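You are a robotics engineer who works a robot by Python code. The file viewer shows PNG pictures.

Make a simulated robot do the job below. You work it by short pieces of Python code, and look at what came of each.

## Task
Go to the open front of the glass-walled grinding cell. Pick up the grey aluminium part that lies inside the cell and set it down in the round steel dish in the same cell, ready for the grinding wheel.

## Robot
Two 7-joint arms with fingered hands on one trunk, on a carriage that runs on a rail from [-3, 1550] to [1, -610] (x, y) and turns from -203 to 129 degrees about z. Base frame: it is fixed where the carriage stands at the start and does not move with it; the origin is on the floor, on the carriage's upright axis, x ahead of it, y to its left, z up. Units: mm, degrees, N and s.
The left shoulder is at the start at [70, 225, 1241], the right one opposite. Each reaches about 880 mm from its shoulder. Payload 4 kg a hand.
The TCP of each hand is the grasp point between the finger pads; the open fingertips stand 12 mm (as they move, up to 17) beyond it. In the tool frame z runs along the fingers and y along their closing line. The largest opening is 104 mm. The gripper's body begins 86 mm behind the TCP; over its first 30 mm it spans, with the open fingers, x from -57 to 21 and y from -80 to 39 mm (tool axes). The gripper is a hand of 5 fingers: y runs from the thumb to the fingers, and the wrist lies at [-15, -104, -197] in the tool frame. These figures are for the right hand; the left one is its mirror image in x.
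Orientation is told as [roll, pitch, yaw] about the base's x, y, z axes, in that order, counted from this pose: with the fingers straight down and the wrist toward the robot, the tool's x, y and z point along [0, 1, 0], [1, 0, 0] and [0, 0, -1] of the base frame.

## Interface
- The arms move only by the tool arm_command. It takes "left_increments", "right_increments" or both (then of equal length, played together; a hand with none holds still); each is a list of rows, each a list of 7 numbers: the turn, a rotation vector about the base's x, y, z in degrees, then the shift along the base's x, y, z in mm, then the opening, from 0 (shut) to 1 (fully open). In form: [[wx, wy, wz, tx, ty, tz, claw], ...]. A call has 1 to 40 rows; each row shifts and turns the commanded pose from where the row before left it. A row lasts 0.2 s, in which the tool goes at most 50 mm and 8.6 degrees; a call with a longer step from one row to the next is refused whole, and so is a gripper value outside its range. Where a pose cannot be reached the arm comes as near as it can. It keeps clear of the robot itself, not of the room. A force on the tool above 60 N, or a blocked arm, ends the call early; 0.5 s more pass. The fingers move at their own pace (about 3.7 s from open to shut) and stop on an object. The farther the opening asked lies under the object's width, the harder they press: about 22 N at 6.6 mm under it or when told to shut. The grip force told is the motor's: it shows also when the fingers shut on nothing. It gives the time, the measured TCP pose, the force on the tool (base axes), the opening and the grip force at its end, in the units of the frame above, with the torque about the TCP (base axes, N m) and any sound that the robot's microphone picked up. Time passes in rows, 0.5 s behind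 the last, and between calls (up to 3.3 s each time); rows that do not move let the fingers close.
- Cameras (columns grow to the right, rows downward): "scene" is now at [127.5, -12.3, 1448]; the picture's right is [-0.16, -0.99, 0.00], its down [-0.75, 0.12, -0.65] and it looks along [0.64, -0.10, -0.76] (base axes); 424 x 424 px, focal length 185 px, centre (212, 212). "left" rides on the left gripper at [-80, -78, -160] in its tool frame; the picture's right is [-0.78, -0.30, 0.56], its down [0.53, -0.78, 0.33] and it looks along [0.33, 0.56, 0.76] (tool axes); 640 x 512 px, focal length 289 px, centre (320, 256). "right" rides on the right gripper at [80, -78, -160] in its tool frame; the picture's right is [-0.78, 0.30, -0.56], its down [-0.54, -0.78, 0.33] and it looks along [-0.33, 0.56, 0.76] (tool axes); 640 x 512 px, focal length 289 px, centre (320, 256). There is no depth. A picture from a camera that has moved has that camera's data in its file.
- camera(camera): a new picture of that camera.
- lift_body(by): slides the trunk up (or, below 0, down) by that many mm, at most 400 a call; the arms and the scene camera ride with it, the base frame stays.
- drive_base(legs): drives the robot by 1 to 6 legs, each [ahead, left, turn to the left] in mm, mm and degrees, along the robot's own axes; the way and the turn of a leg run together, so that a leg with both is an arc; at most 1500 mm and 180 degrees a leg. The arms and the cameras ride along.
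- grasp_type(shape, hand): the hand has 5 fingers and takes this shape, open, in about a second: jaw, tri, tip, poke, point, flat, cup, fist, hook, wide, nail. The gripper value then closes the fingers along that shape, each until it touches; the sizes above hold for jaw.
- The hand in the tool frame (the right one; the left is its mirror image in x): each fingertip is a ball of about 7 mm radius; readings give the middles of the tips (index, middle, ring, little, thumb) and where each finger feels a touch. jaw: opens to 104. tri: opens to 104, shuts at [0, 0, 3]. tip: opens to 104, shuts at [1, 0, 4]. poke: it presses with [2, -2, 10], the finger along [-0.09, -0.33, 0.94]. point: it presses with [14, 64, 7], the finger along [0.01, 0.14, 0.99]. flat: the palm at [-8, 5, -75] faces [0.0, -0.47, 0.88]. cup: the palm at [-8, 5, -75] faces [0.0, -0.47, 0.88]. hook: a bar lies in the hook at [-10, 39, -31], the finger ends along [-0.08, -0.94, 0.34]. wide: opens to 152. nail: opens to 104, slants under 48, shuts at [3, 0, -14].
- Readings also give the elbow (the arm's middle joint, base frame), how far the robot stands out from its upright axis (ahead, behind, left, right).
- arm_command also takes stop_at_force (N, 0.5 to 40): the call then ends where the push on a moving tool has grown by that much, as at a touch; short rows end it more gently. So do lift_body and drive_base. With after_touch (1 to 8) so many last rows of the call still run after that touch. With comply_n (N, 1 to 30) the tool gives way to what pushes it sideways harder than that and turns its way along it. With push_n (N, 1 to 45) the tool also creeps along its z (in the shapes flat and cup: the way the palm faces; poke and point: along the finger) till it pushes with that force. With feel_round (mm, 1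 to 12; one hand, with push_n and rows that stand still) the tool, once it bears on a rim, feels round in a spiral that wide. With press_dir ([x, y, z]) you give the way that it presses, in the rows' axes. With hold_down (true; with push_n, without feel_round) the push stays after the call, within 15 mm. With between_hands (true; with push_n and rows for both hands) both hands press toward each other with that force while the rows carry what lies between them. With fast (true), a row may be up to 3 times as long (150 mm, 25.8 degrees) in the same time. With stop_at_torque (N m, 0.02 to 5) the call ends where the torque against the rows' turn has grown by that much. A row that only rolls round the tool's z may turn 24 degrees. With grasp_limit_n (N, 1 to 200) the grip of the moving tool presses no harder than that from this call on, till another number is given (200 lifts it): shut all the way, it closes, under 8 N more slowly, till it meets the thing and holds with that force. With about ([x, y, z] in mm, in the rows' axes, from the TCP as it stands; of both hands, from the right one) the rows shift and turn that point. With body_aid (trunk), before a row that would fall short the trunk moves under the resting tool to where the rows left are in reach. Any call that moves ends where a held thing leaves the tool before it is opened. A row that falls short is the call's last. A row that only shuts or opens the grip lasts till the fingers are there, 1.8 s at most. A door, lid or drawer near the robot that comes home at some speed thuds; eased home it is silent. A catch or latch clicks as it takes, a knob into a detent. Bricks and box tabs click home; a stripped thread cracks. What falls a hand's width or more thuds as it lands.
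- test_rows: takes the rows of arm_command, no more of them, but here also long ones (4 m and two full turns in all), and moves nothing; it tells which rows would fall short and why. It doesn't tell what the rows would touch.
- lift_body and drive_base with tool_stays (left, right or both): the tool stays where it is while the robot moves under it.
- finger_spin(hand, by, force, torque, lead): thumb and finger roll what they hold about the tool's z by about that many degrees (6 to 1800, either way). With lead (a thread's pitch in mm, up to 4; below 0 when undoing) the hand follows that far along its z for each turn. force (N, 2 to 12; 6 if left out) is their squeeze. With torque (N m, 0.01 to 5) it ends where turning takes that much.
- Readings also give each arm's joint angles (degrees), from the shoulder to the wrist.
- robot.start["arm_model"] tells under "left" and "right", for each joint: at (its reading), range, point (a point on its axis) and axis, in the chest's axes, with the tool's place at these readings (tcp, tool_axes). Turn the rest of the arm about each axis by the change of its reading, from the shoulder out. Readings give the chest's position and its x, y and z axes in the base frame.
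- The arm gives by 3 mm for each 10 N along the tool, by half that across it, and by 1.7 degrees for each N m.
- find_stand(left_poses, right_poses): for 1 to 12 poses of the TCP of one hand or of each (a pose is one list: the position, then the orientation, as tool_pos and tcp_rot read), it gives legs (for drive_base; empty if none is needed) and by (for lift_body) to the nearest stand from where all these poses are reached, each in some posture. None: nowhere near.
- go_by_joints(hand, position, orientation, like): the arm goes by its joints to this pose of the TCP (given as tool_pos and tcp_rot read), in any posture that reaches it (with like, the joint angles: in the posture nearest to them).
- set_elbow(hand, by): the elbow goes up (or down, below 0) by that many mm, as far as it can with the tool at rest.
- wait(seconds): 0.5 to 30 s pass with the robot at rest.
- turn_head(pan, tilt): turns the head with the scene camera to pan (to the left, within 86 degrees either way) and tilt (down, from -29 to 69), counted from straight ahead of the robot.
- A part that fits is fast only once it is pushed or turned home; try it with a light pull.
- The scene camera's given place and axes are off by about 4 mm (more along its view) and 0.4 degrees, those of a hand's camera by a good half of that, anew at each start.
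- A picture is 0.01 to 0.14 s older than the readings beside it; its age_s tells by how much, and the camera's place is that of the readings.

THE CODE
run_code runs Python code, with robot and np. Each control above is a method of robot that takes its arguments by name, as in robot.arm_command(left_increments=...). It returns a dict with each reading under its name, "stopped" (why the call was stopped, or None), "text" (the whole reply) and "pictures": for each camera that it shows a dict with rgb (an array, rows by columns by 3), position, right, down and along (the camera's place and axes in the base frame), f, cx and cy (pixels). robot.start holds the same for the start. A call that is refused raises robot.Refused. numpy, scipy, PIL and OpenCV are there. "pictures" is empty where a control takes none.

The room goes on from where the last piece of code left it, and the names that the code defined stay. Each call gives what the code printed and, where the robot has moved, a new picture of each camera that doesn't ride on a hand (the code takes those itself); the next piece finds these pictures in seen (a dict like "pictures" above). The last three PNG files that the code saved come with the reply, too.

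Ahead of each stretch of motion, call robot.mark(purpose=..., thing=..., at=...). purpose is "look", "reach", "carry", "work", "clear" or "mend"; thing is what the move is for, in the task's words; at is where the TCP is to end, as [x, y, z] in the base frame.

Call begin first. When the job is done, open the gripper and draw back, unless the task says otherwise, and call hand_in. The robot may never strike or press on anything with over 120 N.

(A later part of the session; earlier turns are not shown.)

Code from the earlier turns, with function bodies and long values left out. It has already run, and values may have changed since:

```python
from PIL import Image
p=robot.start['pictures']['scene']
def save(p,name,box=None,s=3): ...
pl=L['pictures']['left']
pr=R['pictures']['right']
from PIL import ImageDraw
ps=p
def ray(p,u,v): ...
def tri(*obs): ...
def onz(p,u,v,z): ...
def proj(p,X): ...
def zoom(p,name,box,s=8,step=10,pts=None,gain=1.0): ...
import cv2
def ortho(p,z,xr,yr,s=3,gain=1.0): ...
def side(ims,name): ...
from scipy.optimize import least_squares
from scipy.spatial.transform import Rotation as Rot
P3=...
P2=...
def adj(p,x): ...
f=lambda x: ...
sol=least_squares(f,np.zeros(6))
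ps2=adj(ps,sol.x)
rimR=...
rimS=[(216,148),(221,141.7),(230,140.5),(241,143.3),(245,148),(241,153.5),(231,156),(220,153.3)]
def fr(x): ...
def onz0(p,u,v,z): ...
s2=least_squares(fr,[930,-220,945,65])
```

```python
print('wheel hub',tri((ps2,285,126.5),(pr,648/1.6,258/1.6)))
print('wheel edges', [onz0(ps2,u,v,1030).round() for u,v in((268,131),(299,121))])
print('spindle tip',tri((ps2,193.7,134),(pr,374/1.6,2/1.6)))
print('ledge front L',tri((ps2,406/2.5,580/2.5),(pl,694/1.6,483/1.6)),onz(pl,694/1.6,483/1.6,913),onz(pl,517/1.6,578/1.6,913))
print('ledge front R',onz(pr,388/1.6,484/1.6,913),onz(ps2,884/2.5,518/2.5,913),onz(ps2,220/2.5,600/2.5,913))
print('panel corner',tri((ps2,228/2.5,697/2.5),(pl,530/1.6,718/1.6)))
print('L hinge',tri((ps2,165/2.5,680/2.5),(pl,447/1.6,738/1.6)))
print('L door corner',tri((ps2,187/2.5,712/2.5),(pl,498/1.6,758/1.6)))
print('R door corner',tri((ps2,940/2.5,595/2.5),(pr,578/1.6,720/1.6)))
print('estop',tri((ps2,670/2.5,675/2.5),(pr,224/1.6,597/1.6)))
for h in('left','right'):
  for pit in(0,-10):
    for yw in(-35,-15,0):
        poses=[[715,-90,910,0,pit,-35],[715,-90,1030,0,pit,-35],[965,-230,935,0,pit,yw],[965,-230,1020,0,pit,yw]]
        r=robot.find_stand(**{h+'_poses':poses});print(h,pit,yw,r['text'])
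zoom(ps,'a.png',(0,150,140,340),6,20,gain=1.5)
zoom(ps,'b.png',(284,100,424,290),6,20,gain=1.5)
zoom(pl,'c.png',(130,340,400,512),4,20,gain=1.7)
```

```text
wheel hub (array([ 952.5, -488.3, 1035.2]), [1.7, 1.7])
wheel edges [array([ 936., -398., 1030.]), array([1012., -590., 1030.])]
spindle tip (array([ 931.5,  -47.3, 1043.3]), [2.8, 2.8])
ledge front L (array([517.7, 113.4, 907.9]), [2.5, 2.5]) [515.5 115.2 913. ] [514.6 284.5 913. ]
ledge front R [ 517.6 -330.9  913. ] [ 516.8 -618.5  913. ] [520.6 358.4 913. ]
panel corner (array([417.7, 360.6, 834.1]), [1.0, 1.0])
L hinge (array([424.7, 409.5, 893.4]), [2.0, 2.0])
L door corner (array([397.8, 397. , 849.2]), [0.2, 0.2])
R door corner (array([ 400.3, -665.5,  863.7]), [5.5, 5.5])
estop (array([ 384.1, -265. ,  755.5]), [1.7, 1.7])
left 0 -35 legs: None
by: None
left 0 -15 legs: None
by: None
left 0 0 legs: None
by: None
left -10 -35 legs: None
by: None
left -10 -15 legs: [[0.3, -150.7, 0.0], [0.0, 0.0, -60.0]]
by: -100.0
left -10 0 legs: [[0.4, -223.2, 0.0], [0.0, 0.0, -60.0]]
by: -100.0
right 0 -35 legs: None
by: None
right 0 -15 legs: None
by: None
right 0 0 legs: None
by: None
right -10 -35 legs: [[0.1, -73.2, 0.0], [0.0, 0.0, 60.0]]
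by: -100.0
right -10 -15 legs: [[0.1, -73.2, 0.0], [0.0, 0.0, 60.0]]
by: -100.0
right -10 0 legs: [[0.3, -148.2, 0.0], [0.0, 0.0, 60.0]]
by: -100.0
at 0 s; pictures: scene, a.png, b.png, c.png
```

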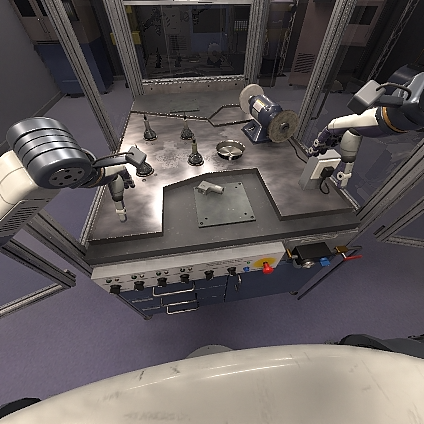

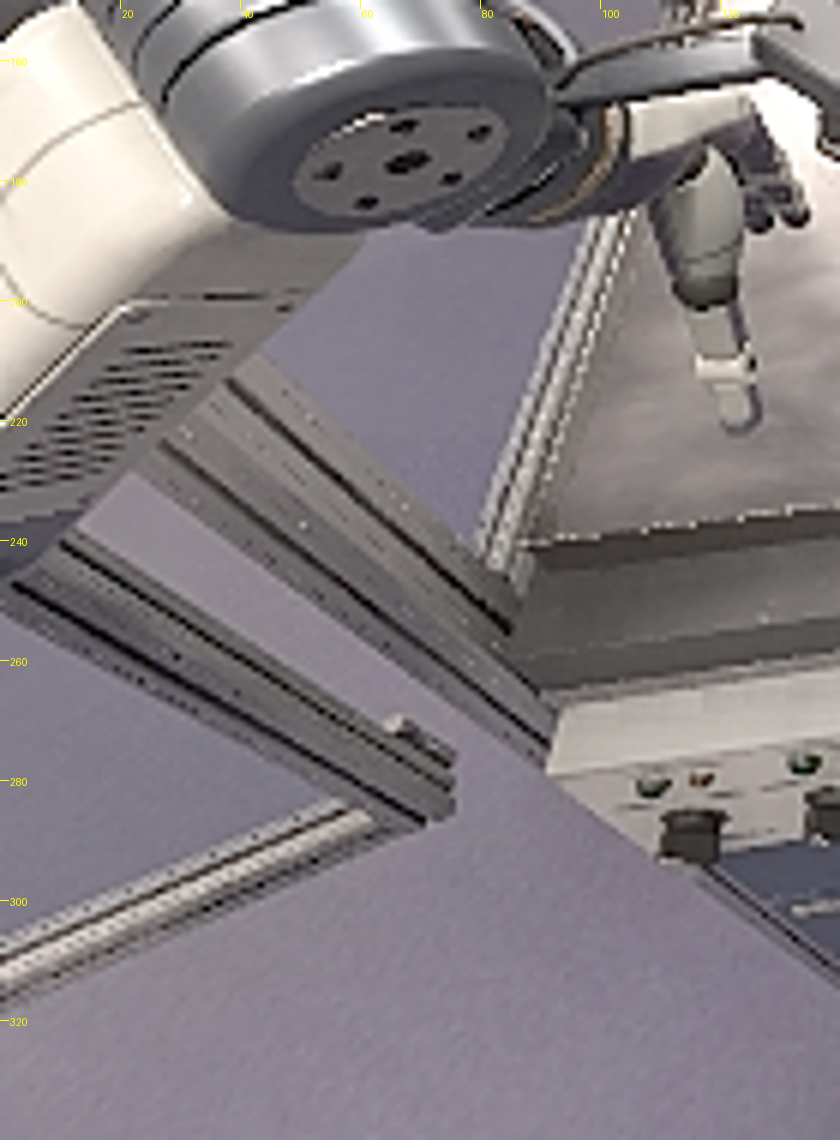

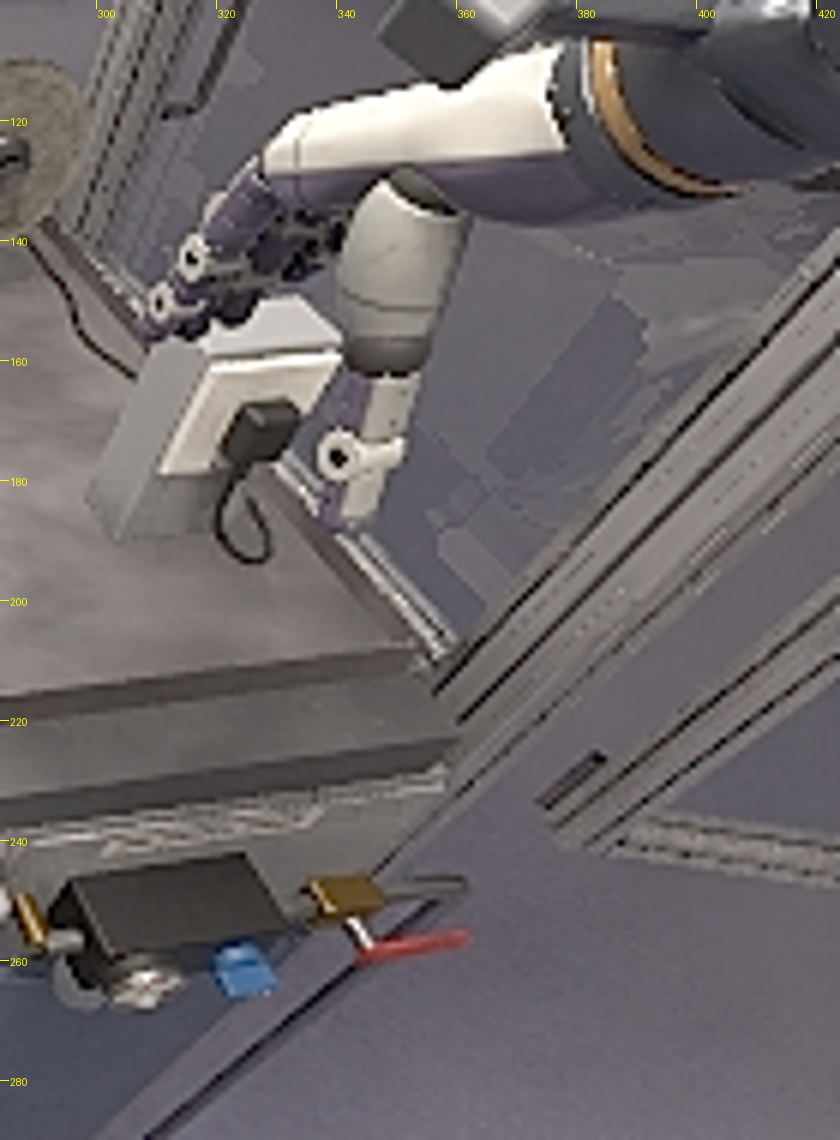

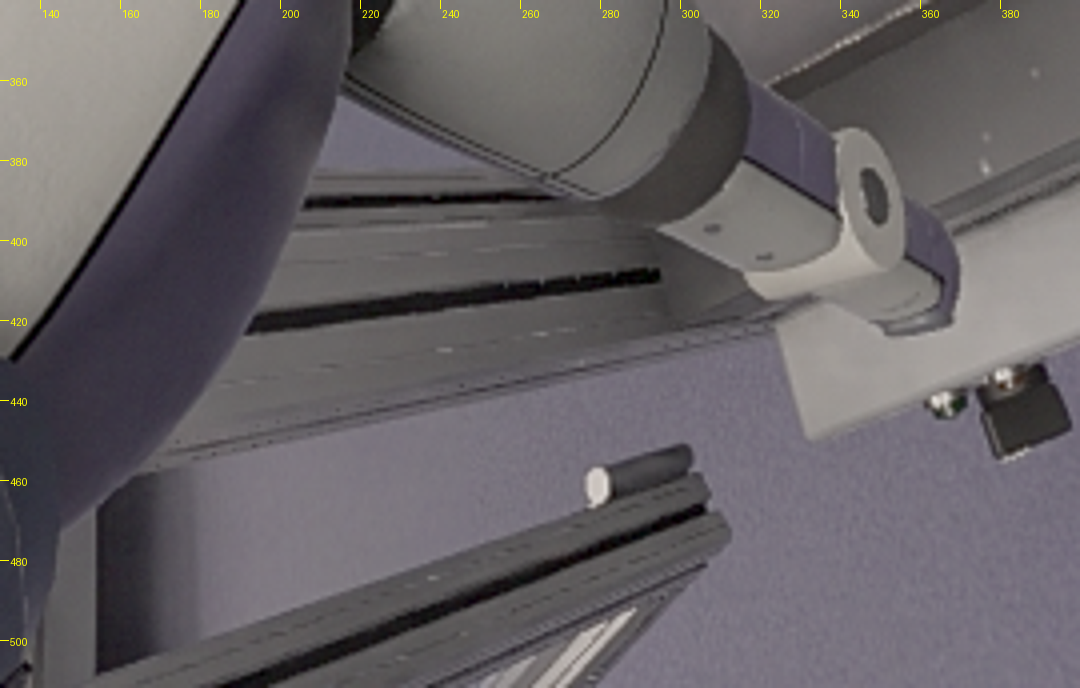

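```python
print('L door',[onz(ps2,u,v,850) for u,v in((76,286),(63,288),(0,317))])
print('R door',[onz(ps2,u,v,850) for u,v in((376,238),(384,243),(424,248))])
print('L post',[onz(pl,u,v,881) for u,v in((295,397),(297,421))],[onz(ps2,u,v,881) for u,v in((86,253),(84,260))])
print('R post',[onz(ps2,u,v,881) for u,v in((356,215),(361,223))])
print('front edge',[onz(ps2,u,v,881) for u,v in((140,252),(284,233))])
AM=robot.start['arm_model']
def fk(h,q):
    m=AM[h];R=np.eye(3);t=np.zeros(3);pts=[]
    for i in range(7):
        a=np.array(m['axis'][i]);p=np.array(m['point'][i]);pts.append(R@p+t)
        Ri=Rot.from_rotvec(a/np.linalg.norm(a)*(q[i]-m['at'][i]),degrees=True).as_matrix()
        t=R@(p-Ri@p)+t;R=R@Ri
    return R@np.array(m['tcp'])+t,R@np.array(m['tool_axes']).T,np.array(pts)
for h in AM:
    P=np.array(AM[h]['point']);print(h,np.linalg.norm(P[3]-P[1]),np.linalg.norm(P[5]-P[3]))
for h in('left','right'):
  for pit in(-5,-15,-20,-25):
    for yw in(-25,-10):
        poses=[[715,-90,910,0,pit,-35],[715,-90,1000,0,pit,-35],[965,-230,935,0,pit,yw],[965,-230,1000,0,pit,yw]]
        r=robot.find_stand(**{h+'_poses':poses});print(h,pit,yw,r['text'].replace('\n',' '))
```

```text
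L door [array([393. , 391.6, 850. ]), array([392.7, 430.4, 850. ]), array([333.7, 580.6, 850. ])]
R door [array([ 407.5, -673.3,  850. ]), array([ 383.4, -686.7,  850. ]), array([ 342.6, -813. ,  850. ])]
L post [array([496.2, 369.3, 881. ]), array([464.6, 375.9, 881. ])] [array([490.8, 372.6, 881. ]), array([464.7, 371.8, 881. ])]
R post [array([ 500.9, -637.8,  881. ]), array([ 462. , -630.9,  881. ])]
front edge [array([466.3, 190.9, 881. ]), array([ 464. , -323.8,  881. ])]
left 340.61674944136263 320.63515091143705
right 340.55127367255585 320.5855891957716
left -5 -25 legs: None by: None
left -5 -10 legs: [[0.3, -150.7, 0.0], [0.0, 0.0, -60.0]] by: -100.0
left -15 -25 legs: [[0.3, -148.2, 0.0], [0.0, 0.0, -60.0]] by: -100.0
left -15 -10 legs: [[0.3, -150.7, 0.0], [0.0, 0.0, -60.0]] by: -100.0
left -20 -25 legs: [[0.3, -148.2, 0.0], [0.0, 0.0, -60.0]] by: -100.0
left -20 -10 legs: [[0.3, -150.7, 0.0], [0.0, 0.0, -60.0]] by: -100.0
left -25 -25 legs: [[0.3, -148.2, 0.0], [0.0, 0.0, -60.0]] by: -100.0
left -25 -10 legs: [[0.3, -150.7, 0.0], [0.0, 0.0, -60.0]] by: -100.0
right -5 -25 legs: [[0.1, -73.2, 0.0], [0.0, 0.0, 60.0]] by: -100.0
right -5 -10 legs: [[0.1, -73.2, 0.0], [0.0, 0.0, 60.0]] by: -100.0
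right -15 -25 legs: [[0.1, -73.2, 0.0], [0.0, 0.0, 60.0]] by: -100.0
right -15 -10 legs: [[0.1, -73.2, 0.0], [0.0, 0.0, 60.0]] by: -100.0
right -20 -25 legs: [[0.1, -73.2, 0.0], [0.0, 0.0, 60.0]] by: -100.0
right -20 -10 legs: [[0.1, -73.2, 0.0], [0.0, 0.0, 60.0]] by: -100.0
right -25 -25 legs: [[0.1, -73.2, 0.0], [0.0, 0.0, 60.0]] by: -100.0
right -25 -10 legs: [[0.1, -73.2, 0.0], [0.0, 0.0, 60.0]] by: -100.0
at 0 s; pictures: scene
```

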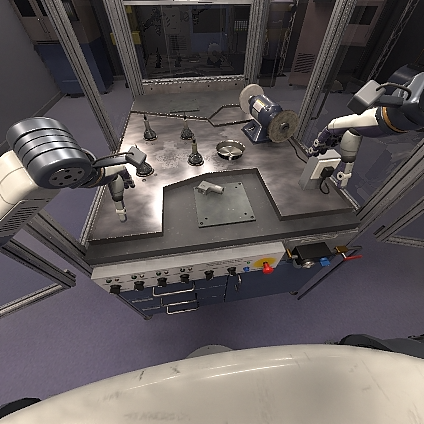

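```python
from scipy.spatial.transform import Slerp
print('tube end',onz(pr,188.8,161,908),'front hole',tri((pl,478.5,125.5),(pr,145.3,125)))
O=np.array([752.7,-59.7]);U=np.array([-.581,-.814]);W=np.array([-.814,.581])
uw=lambda X:((X[:2]-O)@U,(X[:2]-O)@W)
print(uw(onz(pr,188.8,161,908)),uw(onz(pr,198,159,908)),uw(onz(pr,180,163,908)))
for e in(2,20,30,40):
    q=list(AM['right']['at']);q[3]=e;P=fk('right',q)[2];print(e,np.linalg.norm(P[5]-P[1]))
E=lambda r:Rot.from_euler('xyz',r,degrees=True)
def test(y0,hd,way):
    Rz=E([0,0,-hd]);p=np.array(robot.start['right_tool_pos']);R=E(robot.start['right_tcp_rot']);rows=[]
    for w in way:
        p2=Rz.apply(np.array(w[:3])-[0,y0,0]);R2=Rz*E(w[3:])
        rows.append([*(R2*R.inv()).as_rotvec(degrees=True),*(p2-p),.8]);p,R=p2,R2
    return robot.test_rows(right_increments=np.array(rows).tolist())['text']
for y0,hd,pit in((-150,60,0),(-150,60,-5),(-150,50,-5),(-150,50,0)):
    way=[[720,-70,1010,0,pit,-35.5],[720,-70,915,0,pit,-35.5],[720,-70,1000,0,pit,-35.5],[965,-212,1000,0,pit,-10],[965,-212,935,0,pit,-10],[965,-212,1010,0,pit,-10],[700,-220,1100,0,pit,0]]
    print(y0,hd,pit,test(y0,hd,way))
```

```text
tube end [ 691.4 -136.2  908. ] front hole (array([698.9, -54.3, 909.7]), [0.5, 0.5])
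(np.float64(97.88630000000002), np.float64(5.451700000000064)) (np.float64(96.0322), np.float64(-11.778199999999954)) (np.float64(99.89200000000004), np.float64(21.344700000000078))
2 660.5222289052485
20 656.8541247856377
30 647.8119250833349
40 633.8443741278055
-150 60 0 right hand would fall short: row 5 (row 5: joint 1 at its end (1 is at the shoulder); short by 18.0 mm and 0.0 degrees; another posture of the arm reaches the last pose; with body_aid the robot looks for a place from which the rows are in reach)
right fingertips at the last pose, as now bent (base frame): [[324.0, -689.0, 1097.0], [310.0, -698.0, 1096.0], [295.0, -707.0, 1100.0], [281.0, -713.0, 1119.0], [260.0, -591.0, 1098.0]]
-150 60 -5 every row is in reach
right fingertips at the last pose, as now bent (base frame): [[324.0, -689.0, 1102.0], [310.0, -698.0, 1101.0], [295.0, -707.0, 1105.0], [280.0, -711.0, 1124.0], [260.0, -591.0, 1093.0]]
-150 50 -5 right hand would fall short: row 5, 6 (row 5: joint 1 at its end (1 is at the shoulder); short by 59.0 mm and 0.0 degrees; another posture of the arm reaches the last pose; with body_aid the robot looks for a place from which the rows are in reach)
right fingertips at the last pose, as now bent (base frame): [[438.0, -622.0, 1102.0], [426.0, -634.0, 1101.0], [413.0, -645.0, 1105.0], [399.0, -652.0, 1124.0], [359.0, -537.0, 1093.0]]
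-150 50 0 right hand would fall short: row 4, 5, 6 (row 4: joint 1 at its end (1 is at the shoulder); short by 18.0 mm and 2.0 degrees; another posture of the arm reaches the last pose; with body_aid the robot looks for a place from which the rows are in reach)
right fingertips at the last pose, as now bent (base frame): [[438.0, -622.0, 1097.0], [426.0, -634.0, 1096.0], [413.0, -645.0, 1100.0], [400.0, -653.0, 1119.0], [359.0, -537.0, 1098.0]]
at 0 s; pictures: scene
```

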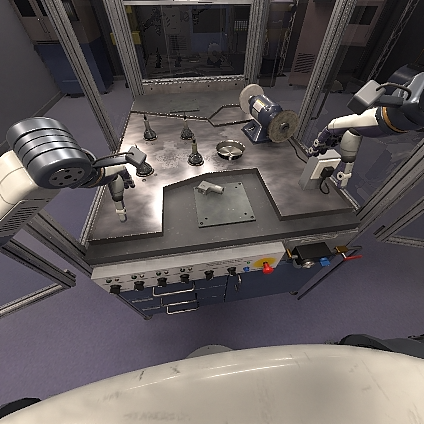

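```python
def test(y0,hd,dz,way,h='right'):
    Rz=E([0,0,-hd]);p=np.array(robot.start[h+'_tool_pos']);R=E(robot.start[h+'_tcp_rot']);rows=[]
    for w in way:
        p2=Rz.apply(np.array(w[:3])-[0,y0,dz]);R2=Rz*E(w[3:])
        rows.append([*(R2*R.inv()).as_rotvec(degrees=True),*(p2-p),.8]);p,R=p2,R2
    return robot.test_rows(**{h+'_increments':np.array(rows).tolist()})['text'].split('\n')[0][:150]
for h,y0,hd,dz in(('right',-150,68,0),('right',-150,75,0),('right',-150,60,-100),('right',-150,65,-100),('left',-150,-60,0),('left',-150,-50,0)):
  for pit in(0,-5):
   for xx in(965,985):
    way=[[720,-70,1010,0,pit,-35.5],[720,-70,915,0,pit,-35.5],[720,-70,1000,0,pit,-35.5],[xx,-212,1000,0,pit,-10],[xx,-212,930,0,pit,-10],[xx,-212,1000,0,pit,-10],[700,-220,1100,0,pit,0]]
    print(h,y0,hd,dz,pit,xx,test(y0,hd,dz,way,h))
```

```text
right -150 68 0 0 965 every row is in reach
right -150 68 0 0 985 every row is in reach
right -150 68 0 -5 965 every row is in reach
right -150 68 0 -5 985 every row is in reach
right -150 75 0 0 965 every row is in reach
right -150 75 0 0 985 every row is in reach
right -150 75 0 -5 965 every row is in reach
right -150 75 0 -5 985 every row is in reach
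right -150 60 -100 0 965 every row is in reach
right -150 60 -100 0 985 every row is in reach
right -150 60 -100 -5 965 every row is in reach
right -150 60 -100 -5 985 every row is in reach
right -150 65 -100 0 965 every row is in reach
right -150 65 -100 0 985 every row is in reach
right -150 65 -100 -5 965 every row is in reach
right -150 65 -100 -5 985 every row is in reach
left -150 -60 0 0 965 every row is in reach
left -150 -60 0 0 985 left hand would fall short: row 5 (row 5: the arm is stretched; short by 47.0 mm and 0.0 degrees; another posture of the arm reaches the last pose; wi
left -150 -60 0 -5 965 every row is in reach
left -150 -60 0 -5 985 every row is in reach
left -150 -50 0 0 965 left hand would fall short: row 5 (row 5: the arm is stretched; short by 24.0 mm and 0.0 degrees; another posture of the arm reaches the last pose; wi
left -150 -50 0 0 985 left hand would fall short: row 4, 5, 6 (row 4: the arm is stretched; short by 17.0 mm and 1.0 degrees; another posture of the arm reaches the last po
left -150 -50 0 -5 965 every row is in reach
left -150 -50 0 -5 985 left hand would fall short: row 5, 6 (row 5: the arm is stretched; short by 59.0 mm and 0.0 degrees; another posture of the arm reaches the last pose;
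at 0 s; pictures: scene
```

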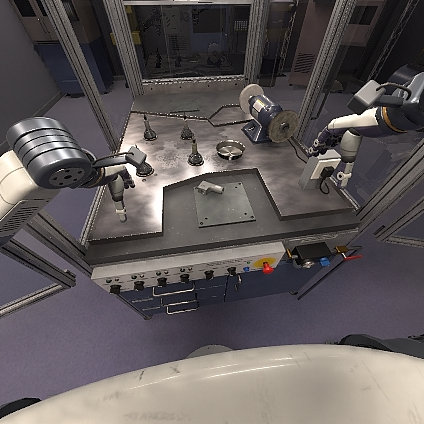

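```python
robot.mark(purpose='reach',thing='open front of the grinding cell',at=[452,143,1197])
r=robot.drive_base(legs=[[0,-140,0],[0,0,68]])
print(r['text'])
if not r['stopped']:
    robot.mark(purpose='look',thing='grey aluminium part and steel dish',at=list(map(float,r['right_tool_pos'])))
    r=robot.turn_head(pan=-68,tilt=42);print(r['text'])
```

```text
t: 4.3
left_tool_pos: [16.6, 369.3, 1110.7]
left_tcp_rot: [-0.1, 0.0, 70.3]
left_force: [-0.2, 0.0, 0.1]
left_torque: [0.01, 0.02, 0.02]
left_finger_gap: 103.7
left_grasp_force: 0.0
left_shape: jaw
left_fingertips: [[-5.9, 57.3, 3.3], [10.5, 59.1, 3.7], [28.8, 60.0, 0.1], [42.2, 57.0, -19.5], [-0.4, -58.8, 1.6]]
left_joint angles: [64.4, 40.7, -46.3, 128.6, 51.3, -110.0, 62.8]
left_elbow: [-303.1, 303.2, 1139.2]
right_tool_pos: [441.4, 159.7, 1197.3]
right_tcp_rot: [-0.1, 0.1, 70.4]
right_force: [-0.1, 0.9, 0.3]
right_torque: [-0.04, -0.01, 0.03]
right_finger_gap: 103.9
right_grasp_force: 0.0
right_shape: jaw
right_fingertips: [[6.0, 58.5, 2.7], [-11.8, 58.6, 4.2], [-29.0, 59.4, -0.3], [-42.7, 57.3, -18.5], [-0.2, -58.9, 2.0]]
right_joint angles: [0.3, 110.8, 22.2, 129.6, -87.0, 67.0, -130.6]
right_elbow: [537.7, -243.3, 1370.2]
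trunk travel left (down, up): [-736.0, 204.0]
robot x, y, heading: [-3.6, -142.4, 70.3]
stands out: [1840.0, 691.0, 768.0, 619.0]
chest position: [-0.1, -141.1, 1241.7]
chest axes: [[0.3381, 0.9411, -0.0001], [-0.9411, 0.3381, -0.0003], [-0.0003, 0.0002, 1.0]]
head pan, tilt: [-9.0, 49.2]
t: 6.0
left_tool_pos: [17.2, 369.0, 1110.2]
left_tcp_rot: [0.0, 0.0, 70.3]
left_force: [-0.5, -0.1, 0.9]
left_torque: [0.02, 0.0, -0.01]
left_finger_gap: 103.7
left_grasp_force: 0.0
left_shape: jaw
left_fingertips: [[-5.9, 57.3, 3.3], [10.5, 59.1, 3.7], [28.8, 60.0, 0.1], [42.2, 57.0, -19.5], [-0.4, -58.8, 1.6]]
left_joint angles: [64.4, 40.7, -46.3, 128.6, 51.3, -110.0, 62.8]
left_elbow: [-303.1, 305.2, 1140.7]
right_tool_pos: [441.9, 159.2, 1197.2]
right_tcp_rot: [-0.1, 0.0, 70.3]
right_force: [0.5, -0.1, -0.4]
right_torque: [0.0, -0.01, 0.01]
right_finger_gap: 103.9
right_grasp_force: 0.0
right_shape: jaw
right_fingertips: [[6.0, 58.5, 2.7], [-11.8, 58.6, 4.2], [-29.0, 59.4, -0.3], [-42.7, 57.3, -18.5], [-0.2, -58.9, 2.0]]
right_joint angles: [0.3, 110.8, 22.2, 129.7, -87.1, 67.0, -130.6]
right_elbow: [537.7, -243.3, 1370.2]
trunk travel left (down, up): [-736.0, 204.0]
robot x, y, heading: [-3.6, -142.4, 70.3]
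stands out: [1840.0, 691.0, 769.0, 619.0]
chest position: [0.2, -141.3, 1241.7]
chest axes: [[0.3388, 0.9408, 0.0], [-0.9408, 0.3388, 0.0], [0.0, 0.0, 1.0]]
head pan, tilt: [-67.9, 41.9]
at 6 s; pictures: scene
```

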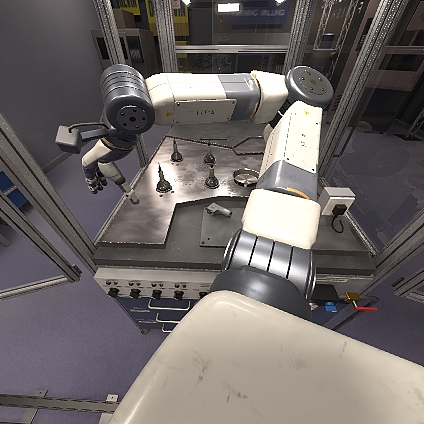

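```python
from scipy.interpolate import make_interp_spline,BSpline
cur={'p':np.array(r['right_tool_pos']),'R':E(r['right_tcp_rot']),'g':1.0}
def plan(ctrl,rot,g,n,t0=0,t1=1):
    C=np.array([cur['p'],*ctrl],float);k=min(2,len(C)-1)
    kn=np.r_[[0]*k,np.linspace(0,1,len(C)-k+1),[1]*k];P=BSpline(kn,C,k)(np.linspace(0,1,400))
    s=np.r_[0,np.cumsum(np.linalg.norm(np.diff(P,axis=0),axis=1))];s=s/max(s[-1],1e-9)
    e=(1-np.cos(np.pi*np.arange(n+1)/n))/2
    Q=np.stack([np.interp(e,s,P[:,i]) for i in range(3)],1)
    rv=(E(rot)*cur['R'].inv()).as_rotvec(degrees=True);er=np.clip((e-t0)/(t1-t0),0,1)
    return [[*map(float,rv*(er[i+1]-er[i])),*map(float,Q[i+1]-Q[i]),float(cur['g']+(g-cur['g'])*e[i+1])] for i in range(n)]
def show(r):
    print('stopped',r['stopped']);print('\n'.join(l for l in r['text'].split('\n') if not l.startswith(('left','stands','chest a','head','robot'))))
def run(rows,**k):
    r=robot.arm_command(right_increments=rows,**k)
    if r['stopped']: cur['p']=np.array(r['right_tool_pos']);cur['R']=E(r['right_tcp_rot'])
    else:
        for w in rows: cur['p']=cur['p']+w[3:6];cur['R']=Rot.from_rotvec(w[:3],degrees=True)*cur['R']
    cur['g']=rows[-1][6];show(r);return r
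rows=plan([[700,-55,1110],[722.8,-71.5,990]],[0,0,-35.5],0.8,21)
t=robot.test_rows(right_increments=rows)['text'];print(t)
if t.startswith('every'):
    robot.mark(purpose='reach',thing='grey aluminium part',at=[722.8,-71.5,914])
    r=run(rows)
    p1=r['pictures'].get('right') or robot.camera(camera='right')['pictures']['right']
    save(p1,'a.png',None,1.8)
    side([ortho(p1,924,(660,800),(-170,-10),3.5),ortho(p1,908,(660,800),(-170,-10),3.5)],'b.png')
```

```text
every row is in reach
right fingertips at the last pose, as now bent (base frame): [[773.0, -100.0, 986.0], [764.0, -114.0, 985.0], [754.0, -128.0, 989.0], [744.0, -139.0, 1008.0], [674.0, -37.0, 988.0]]
stopped None
t: 10.6
right_tool_pos: [721.9, -71.3, 990.5]
right_tcp_rot: [0.2, 0.1, -35.5]
right_force: [0.5, 0.5, -0.3]
right_torque: [0.03, 0.02, 0.01]
right_finger_gap: 88.0
right_grasp_force: 0.0
right_shape: jaw
right_fingertips: [[6.4, 48.3, 6.4], [-10.8, 48.8, 3.7], [-27.3, 50.3, 0.1], [-42.9, 49.2, -14.7], [0.0, -49.7, 2.5]]
right_joint angles: [-42.0, 68.3, 47.2, 109.0, -140.9, 107.2, -79.9]
right_elbow: [515.1, -320.2, 1150.3]
right joints allow a turn about the tool's z of: [270.0, -80.0]
trunk travel left (down, up): [-736.0, 204.0]
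chest position: [-0.6, -141.8, 1239.6]
at 11 s; pictures: scene, a.png, b.png
```

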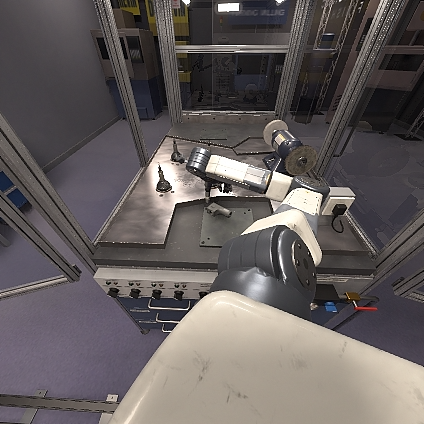

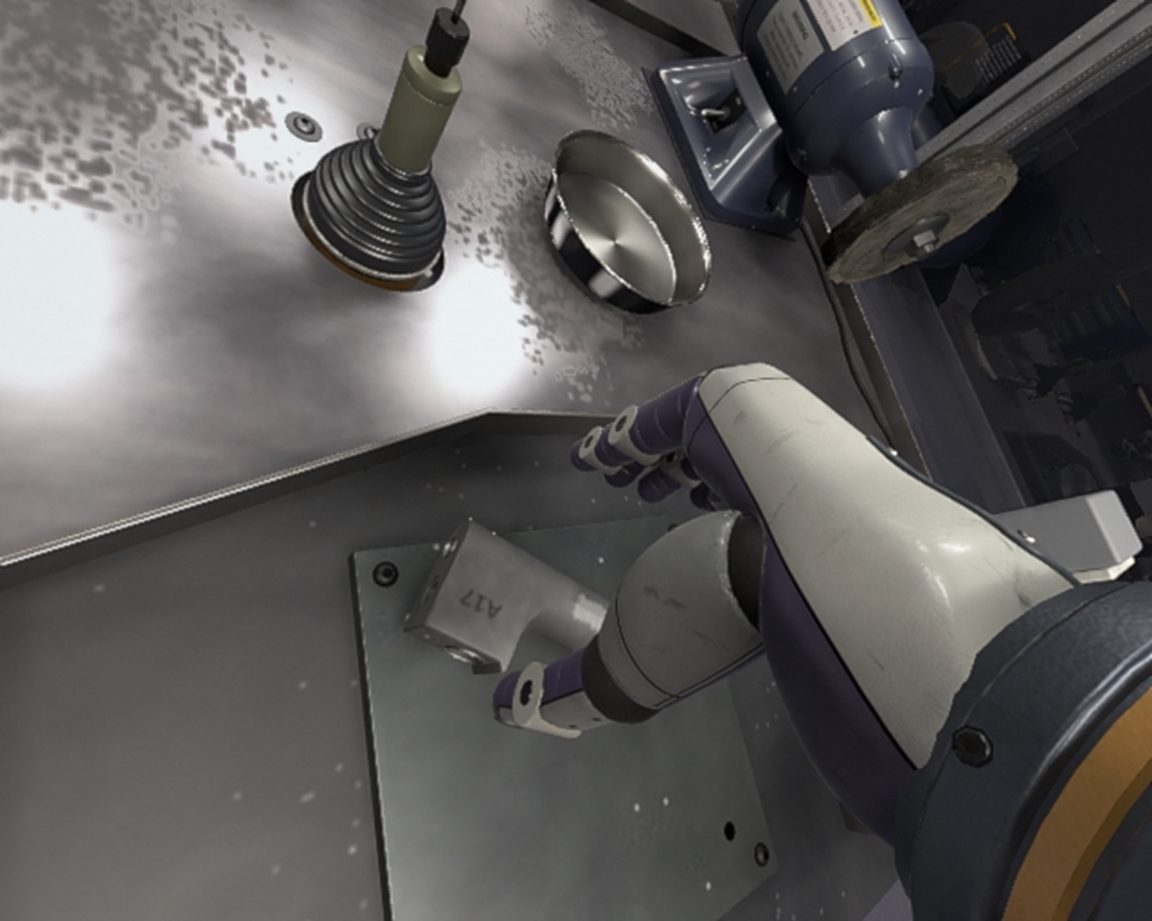

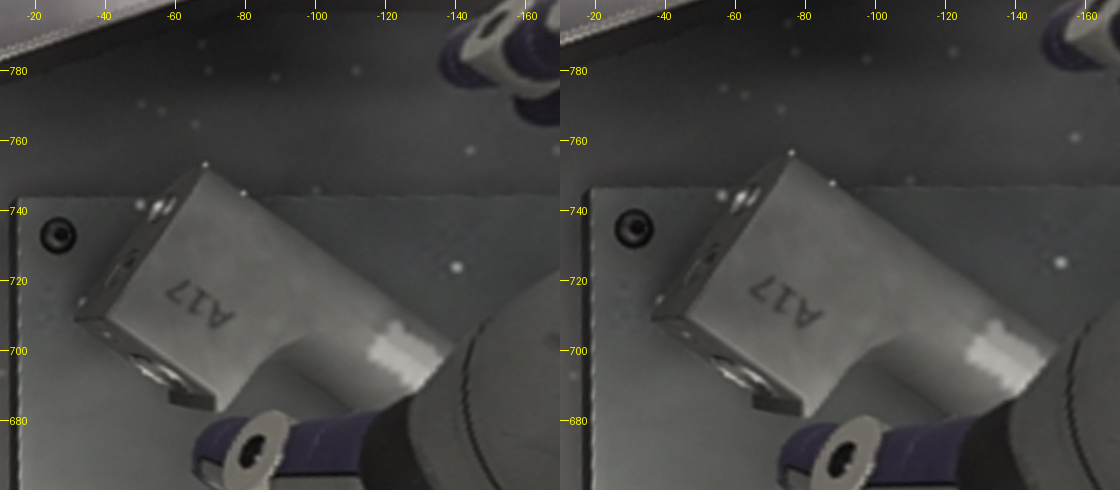

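```python
r1=r
zoom(p1,'a.png',(185,270,350,390),6.5,gain=1.4)
zoom(p1,'b.png',(290,60,410,185),8)
zoom(p1,'c.png',(330,420,450,512),8,gain=1.4)
print({k:v for k,v in p1.items() if k!='rgb'})
s1=seen['scene']
```

```text
{'position': array([ 704.8,   37.9, 1150.6]), 'right': array([-0.2094, -0.8048,  0.5553]), 'down': array([-0.9432,  0.0163, -0.3319]), 'along': array([ 0.2581, -0.5933, -0.7625]), 'f': 289.0, 'cx': 320.0, 'cy': 256.0, 'age_s': 0.046}
at 11 s; pictures: a.png, b.png, c.png
```

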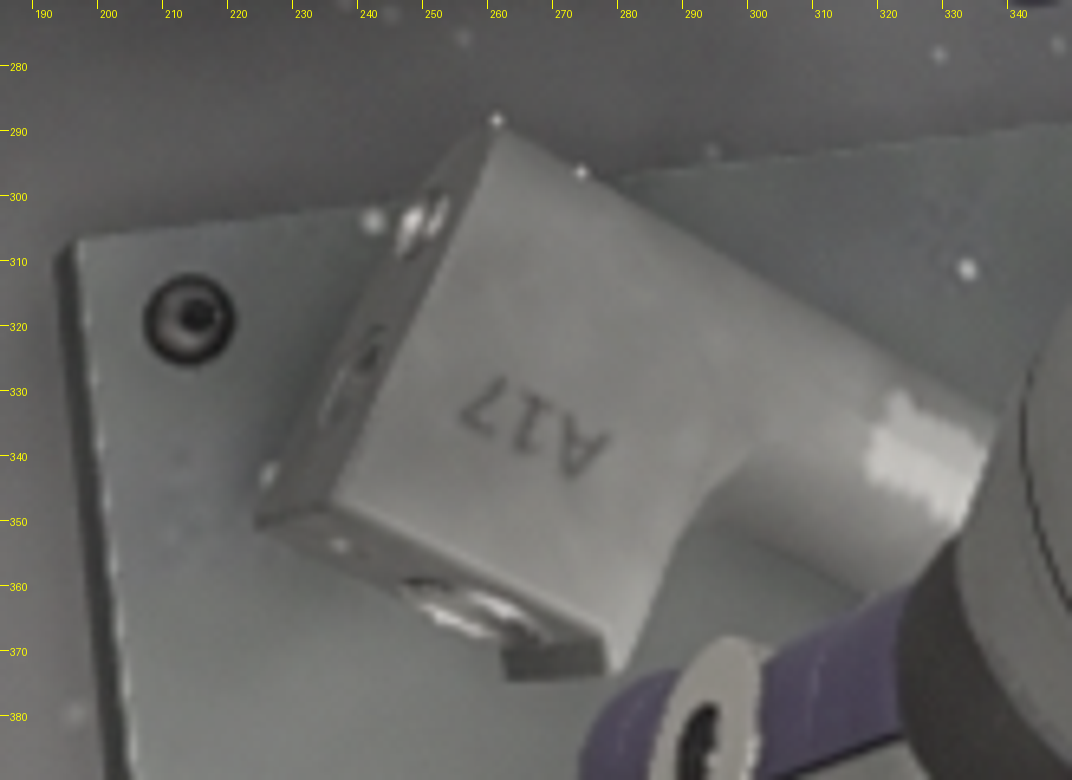

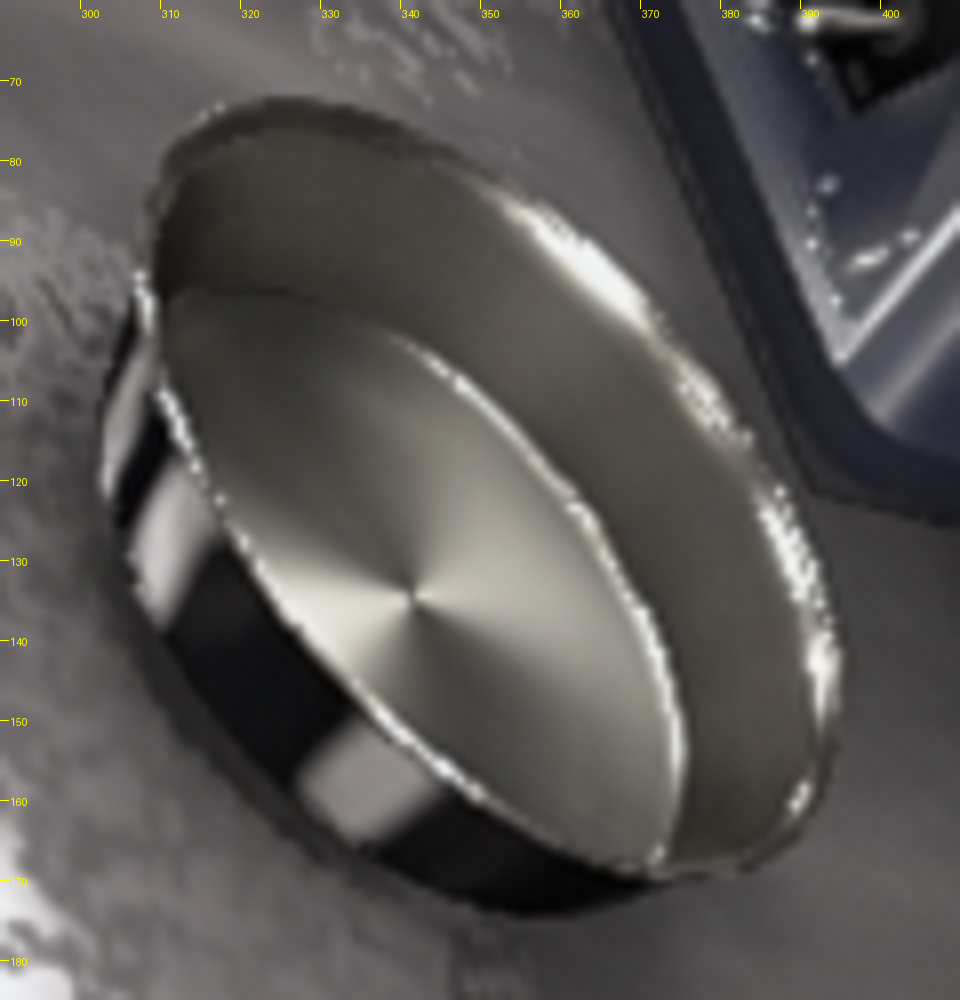

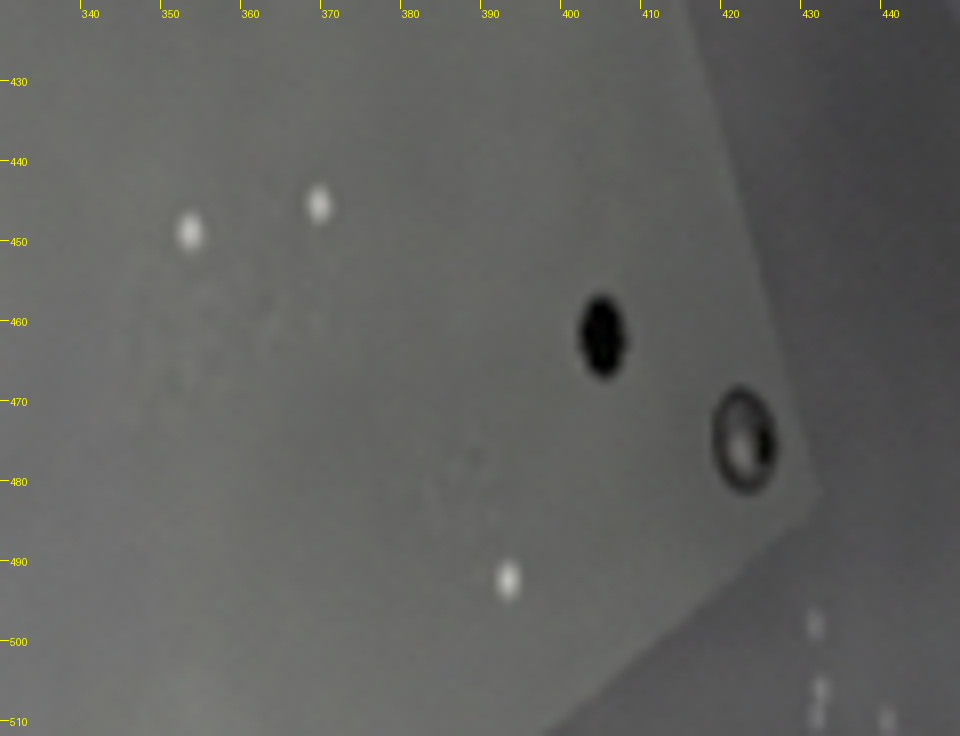

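```python
def blob(p,u,v,sgn=1,rad=3):
    g=np.asarray(p['rgb']).astype(float).mean(2)*sgn
    for _ in range(3):
        i,j=int(v),int(u);w=g[i-rad:i+rad+1,j-rad:j+rad+1];bg=np.median(np.r_[w[0],w[-1],w[:,0],w[:,-1]])
        w=np.clip(w-bg-.25*(w.max()-bg),0,None);I,J=np.mgrid[i-rad:i+rad+1,j-rad:j+rad+1]
        u,v=(w*J).sum()/w.sum()+.5,(w*I).sum()/w.sum()+.5
    return (round(u,2),round(v,2))
pics={'pl':(pl,0),'pr':(pr,1),'p1':(p1,1),'ps':(ps,2)}
obs={
'tfl':{'pl':(455.3,122.3),'pr':(139.8,105.3),'p1':(235.8,347.2)},
'bfl':{'pl':(458.5,136.3),'pr':(138,117.5),'p1':(224.2,351)},
'tfr':{'pl':(487,115),'pr':(150,125.5),'p1':(278,367.5)},
'A17':{'pl':(470.5,107),'pr':(156.5,114.5),'p1':(266.3,335)},
'ws':{'pl':blob(pl,537.7,68.7),'pr':blob(pr,209.5,160),'p1':blob(p1,333.8,311.3)},
'pc':{'pl':(435,131),'pr':(143.5,100.7),'p1':(196.7,306.7),'ps':(193.5,187)},
'screw':{'pl':(446.2,129.2),'p1':(214.2,319.1)},
'w1':{'pl':blob(pl,1014/1.6,186/1.6),'pr':blob(pr,256/1.6,325/1.6),'p1':blob(p1,370,445.4,1,4),'ps':(233.2,209.4)},
'w2':{'pl':blob(pl,974/1.6,203/1.6),'p1':blob(p1,353.8,448.8,1,4),'ps':(228.6,209.3)},
'w3':{'pr':blob(pr,260/1.6,383/1.6),'p1':blob(p1,393.5,492.4,1,4),'ps':(240.4,217.4)},
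'h1':{'pr':blob(pr,294/1.6,385/1.6,-1,5),'p1':blob(p1,405.4,462,-1,7),'ps':(245.6,213.7)},
'h2':{'pl':blob(pl,873/1.6,318/1.6,-1,6),'pr':blob(pr,130/1.6,288/1.6,-1,6),'ps':(206.2,218.5)},
'h3':{'pl':blob(pl,932/1.6,69/1.6,-1,7),'pr':blob(pr,368/1.6,288/1.6,-1,5),'ps':(236.1,187.3)},
'dish':{'pr':(291,116.5),'p1':(341.6,134.6),'ps':(230,153)},
'ledge':{'pl':(451,68.5),'pr':(202,102.7),'p1':(487/1.8,412/1.8),'ps':(206.5,173)},
}
for k,o in obs.items():
    print(k,tri(*[(pics[n][0],*uv) for n,uv in o.items() if n!='ps']), tri((pr,*o['pr']),(p1,*o['p1'])) if 'pr' in o and 'p1' in o else '')
def adjl(p,x):
    A=np.stack([p['right'],p['down'],p['along']],1);B=A@Rot.from_rotvec(x[:3],degrees=True).as_matrix();q=dict(p)
    q['right'],q['down'],q['along']=B.T;q['position']=p['position']+A@x[3:6];return q
def ba(pics,obs):
    names=list(obs);pn=list(pics)
    X0=np.concatenate([tri(*[(pics[n][0],*uv) for n,uv in obs[k].items()])[0] for k in names])
    def cams(x):return {n:adjl(pics[n][0],x[6*pics[n][1]:6*pics[n][1]+6]+x[18+6*i:24+6*i]) for i,n in enumerate(pn)}
    m=18+6*len(pn)
    sig=np.r_[[.25]*3,[2.5,2.5,4],[.25]*3,[2.5,2.5,4],[.4]*3,[4,4,7],np.tile([.08,.08,.08,.6,.6,.6],len(pn))]
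    def f(x):
        c=cams(x);res=[x[:m]/sig]
        for i,k in enumerate(names):
            for n,uv in obs[k].items():res.append((proj(c[n],x[m+3*i:m+3*i+3])-uv)/.4)
        return np.concatenate(res)
    s=least_squares(f,np.r_[np.zeros(m),X0],loss='soft_l1',f_scale=2)
    print(np.round(s.x[:m].reshape(-1,6),2),np.round(s.fun[m:]*.4,1))
    return cams(s.x),{k:s.x[m+3*i:m+3*i+3].round(1) for i,k in enumerate(names)},s.x[:18].reshape(3,6)
C,X,mount=ba(pics,obs)
for k in X:print(k,X[k])
```

```text
tfl (array([710.1, -35.4, 929.5]), [3.4, 0.9, 2.7]) (array([709.1, -37.3, 931.1]), [0.4, 0.4])
bfl (array([709.8, -34.7, 901.5]), [4.0, 1.1, 3.1]) (array([708.6, -37. , 903.5]), [0.4, 0.4])
tfr (array([688.4, -65.8, 929.8]), [3.7, 1.0, 2.9]) (array([687.5, -67.8, 931.6]), [0.4, 0.4])
A17 (array([714.4, -60.1, 930.9]), [3.5, 1.1, 2.8]) (array([713.4, -62. , 932.1]), [0.5, 0.5])
ws (array([ 726.9, -156.9,  898.9]), [4.1, 1.7, 2.9]) (array([ 725.7, -158.8,  900.7]), [0.0, 0.0])
pc (array([749.3, -18.6, 897.4]), [3.6, 1.1, 2.8]) (array([747.9, -20.6, 899.9]), [0.1, 0.1])
screw (array([735.6, -29.5, 901.5]), [3.3, 3.3]) 
w1 (array([ 592.8, -152.5,  910.7]), [4.4, 4.9, 6.7]) (array([ 595.1, -151.4,  913.1]), [5.2, 5.2])
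w2 (array([ 597.9, -141.2,  901.9]), [3.2, 3.2]) 
w3 (array([ 546.4, -181.4,  901.2]), [0.1, 0.1]) (array([ 546.4, -181.4,  901.2]), [0.1, 0.1])
h1 (array([ 562.6, -206.8,  901.3]), [0.1, 0.1]) (array([ 562.6, -206.8,  901.3]), [0.1, 0.1])
h2 (array([565.9, -50. , 893.1]), [0.0, 0.0]) 
h3 (array([ 723.9, -205.9,  890.8]), [0.0, 0.0]) 
dish (array([ 964.5, -230.6,  914. ]), [0.1, 0.1]) (array([ 964.5, -230.6,  914. ]), [0.1, 0.1])
ledge (array([812.4, -87.3, 918.9]), [3.6, 1.1, 2.8]) (array([810.9, -89.1, 920.7]), [0.3, 0.3])
[[ 0.1   0.22 -0.07  1.56 -1.05 -1.69]
 [ 0.01 -0.01  0.12 -0.59  0.79 -2.52]
 [-0.18 -0.37  0.02 -2.95  0.06  1.3 ]
 [ 0.01  0.02 -0.01  0.09 -0.06 -0.04]
 [ 0.    0.    0.01  0.05  0.03  0.01]
 [-0.   -0.01 -0.   -0.09  0.02 -0.07]
 [-0.01 -0.01  0.   -0.06  0.    0.01]] [-0.2  0.2  0.   0.   0.1 -0.   0.3 -0.1 -0.  -0.1 -0.1 -0.  -0.  -0.2
  0.   0.1 -0.1  0.1  0.1  0.2  0.2 -0.2  0.   0.   0.5 -0.1 -0.4 -0.2
 -0.2 -0.2 -0.3 -0.  -0.2  0.2  0.2 -0.1 -0.1  0.2 -0.   0.   0.  -0.
 -0.8 -0.3  8.9  7.4 -0.1  0.9 -0.2 -0.6  0.2 -0.1 -0.2  0.  -0.5 -0.5
 -0.4 -0.   0.2 -0.2  0.1  0.5 -0.4  0.   0.1 -0.2  0.2  0.1  0.1  0.2
  0.2 -0.3  0.1  0.   0.1  0.1  0.1 -0.2  0.1  0.   0.  -0.   0.  -0.
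 -0.1  0.1 -0.   0.  -0.  -0.  -0.   0.   0.3 -0. ]
tfl [708.3 -35.6 931.7]
bfl [707.9 -35.1 904.1]
tfr [686.6 -66.1 931.9]
A17 [712.6 -60.4 933. ]
ws [ 724.9 -156.9  901.1]
pc [747.1 -18.8 900.1]
screw [734.8 -30.9 901.7]
w1 [ 591.9 -161.3  904.1]
w2 [ 596.2 -142.9  902.3]
w3 [ 544.9 -179.6  901.6]
h1 [ 561.  -205.1  901.6]
h2 [561.4 -51.6 902.3]
h3 [ 716.8 -205.3  899.6]
dish [ 964.6 -230.1  914.4]
ledge [810.5 -87.7 921.1]
at 11 s; pictures: none, as the robot has not moved
```

```python
del obs['w1']['pr']
C,X,mount=ba(pics,obs)
for k in X:print(k,X[k])
T0=np.array([[0,1,0],[1,0,0],[0,0,-1]]).T
def toolR(r):return E(r['right_tcp_rot']).as_matrix()@T0
def ball(c,p,rad=7):
    d=c-p['position'];d/=np.linalg.norm(d);a=np.cross(d,[0,0,1]);a/=np.linalg.norm(a);b=np.cross(d,a)
    return [c+rad*(a*np.cos(t)+b*np.sin(t)) for t in np.linspace(0,2*np.pi,20)]
tips=[np.array(r1['right_tool_pos'])+toolR(r1)@t for t in r1['right_fingertips']]
U=(X['tfr']-X['tfl'])[:2];U/=np.linalg.norm(U);W=np.array([U[1],-U[0]]);print(U,W)
O=X['tfl'][:2]
print('tube end',uw(onz(C['pr'],188.8,161,917)),uw(onz(C['pr'],198,159,917)),uw(onz(C['pr'],180,163,917)),'other end',uw(onz(C['p1'],250,304,917)))
def model(wc=-42,L=97,R=15.5,zc=917):
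    pts=[]
    for u in(0,L):
        for t in np.linspace(0,2*np.pi,24):pts.append([*(O+u*U+(wc+R*np.cos(t))*W),zc+R*np.sin(t)])
    for u in(0,37):
        for z in(-14,14):pts.append([*(O+u*U),zc+z])
    return pts
zoom(C['p1'],'a.png',(200,220,400,420),5,gain=1.4,pts=sum([ball(t,C['p1']) for t in tips],[])+model())
zoom(C['pr'],'b.png',(115,85,225,185),8,pts=model())
rim1=[(326,73),(312,79),(308,96),(311,111),(320,127.5),(338,149),(350,159.5),(371,169),(386,165.5),(393,145),(388,127),(377,109),(363,93),(345,79.5)]
f=lambda x:[(np.linalg.norm(onz0(p,u,v,x[2])[:2]-x[:2])-x[3])*w for p,l,w in((C['pr'],rimR,1),(C['ps'],rimS,.5),(C['p1'],rim1,1.5)) for u,v in l]
s=least_squares(f,[965,-230,945,72]);print('rim',s.x,np.round(s.fun,1))
print('floor r',[np.linalg.norm(onz0(C['p1'],u,v,X['dish'][2])-X['dish']).round(1) for u,v in((322,96.5),(347,107.5),(362,124),(371,142),(374.5,155))])
```

```text
[[ 0.04  0.2   0.    0.9  -1.18 -3.4 ]
 [ 0.06  0.02  0.11 -1.15  0.66 -0.79]
 [-0.18 -0.37 -0.03 -2.2   0.38  1.22]
 [ 0.    0.02  0.    0.05 -0.07 -0.07]
 [-0.02  0.01  0.03  0.01  0.04  0.04]
 [ 0.03 -0.01 -0.02 -0.08 -0.   -0.05]
 [-0.01 -0.01 -0.   -0.05  0.01  0.01]] [-0.2  0.1  0.1 -0.   0.1  0.   0.3 -0.2  0.1 -0.1 -0.2  0.  -0.2 -0.2
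  0.2  0.2 -0.1  0.1 -0.   0.3  0.3 -0.2  0.1  0.1  0.1  0.  -0.2 -0.
  0.  -0.1 -0.1 -0.1 -0.2  0.2  0.1 -0.  -0.2  0.1  0.1 -0.1 -0.1  0.
 -0.   0.  -0.1  0.   0.2 -0.2  0.1  0.  -0.1 -0.  -0.3 -0.3 -0.2 -0.
  0.1 -0.1 -0.1  0.3 -0.2  0.   0.1 -0.1  0.1  0.  -0.  -0.1 -0.1  0.1
  0.1  0.   0.   0.   0.  -0.1  0.1 -0.   0.1  0.   0.  -0.  -0.2  0.2
 -0.1  0.2  0.  -0.1  0.1 -0.   0.2 -0.1]
tfl [709.2 -36.1 930.7]
bfl [708.8 -35.6 903. ]
tfr [687.5 -66.7 930.8]
A17 [713.5 -60.9 932.1]
ws [ 725.8 -157.7  900. ]
pc [748.  -19.4 899.2]
screw [735.7 -31.5 900.7]
w1 [ 592.5 -164.4  900.2]
w2 [ 596.9 -144.6  900. ]
w3 [ 546.1 -180.2  900.4]
h1 [ 562.2 -205.6  900.3]
h2 [561.7 -52.2 901.3]
h3 [ 716.4 -205.7  899.8]
dish [ 965.5 -230.4  913.4]
ledge [811.2 -88.1 920.3]
[-0.57846103 -0.81571002] [-0.81571002  0.57846103]
tube end (np.float64(96.97725865799694), np.float64(-38.36849362667193)) (np.float64(95.12858251492362), np.float64(-55.32379947817548)) (np.float64(98.842195687116), np.float64(-22.773237621161176)) other end (np.float64(-1.4357562662715027), np.float64(-39.192200805056345))
rim [ 966.12595859 -230.01635393  941.70703577   73.40065353] [ 3.5 -1.4 -0.6  0.4  2.6  1.3  0.4 -0.3  1.2  1.8  0.9  3.7 -0.7  2.6
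  1.9  1.8  1.5 -1.2 -1.1 -1.3  0.7 -0.4 -1.1 -0.  -1.9 -2.2  0.3  2.
  0.1 -0.1 -0.3 -3.2 -2.8 -1.4]
floor r [np.float64(62.9), np.float64(63.8), np.float64(62.1), np.float64(60.5), np.float64(62.8)]
at 11 s; pictures: a.png, b.png
```

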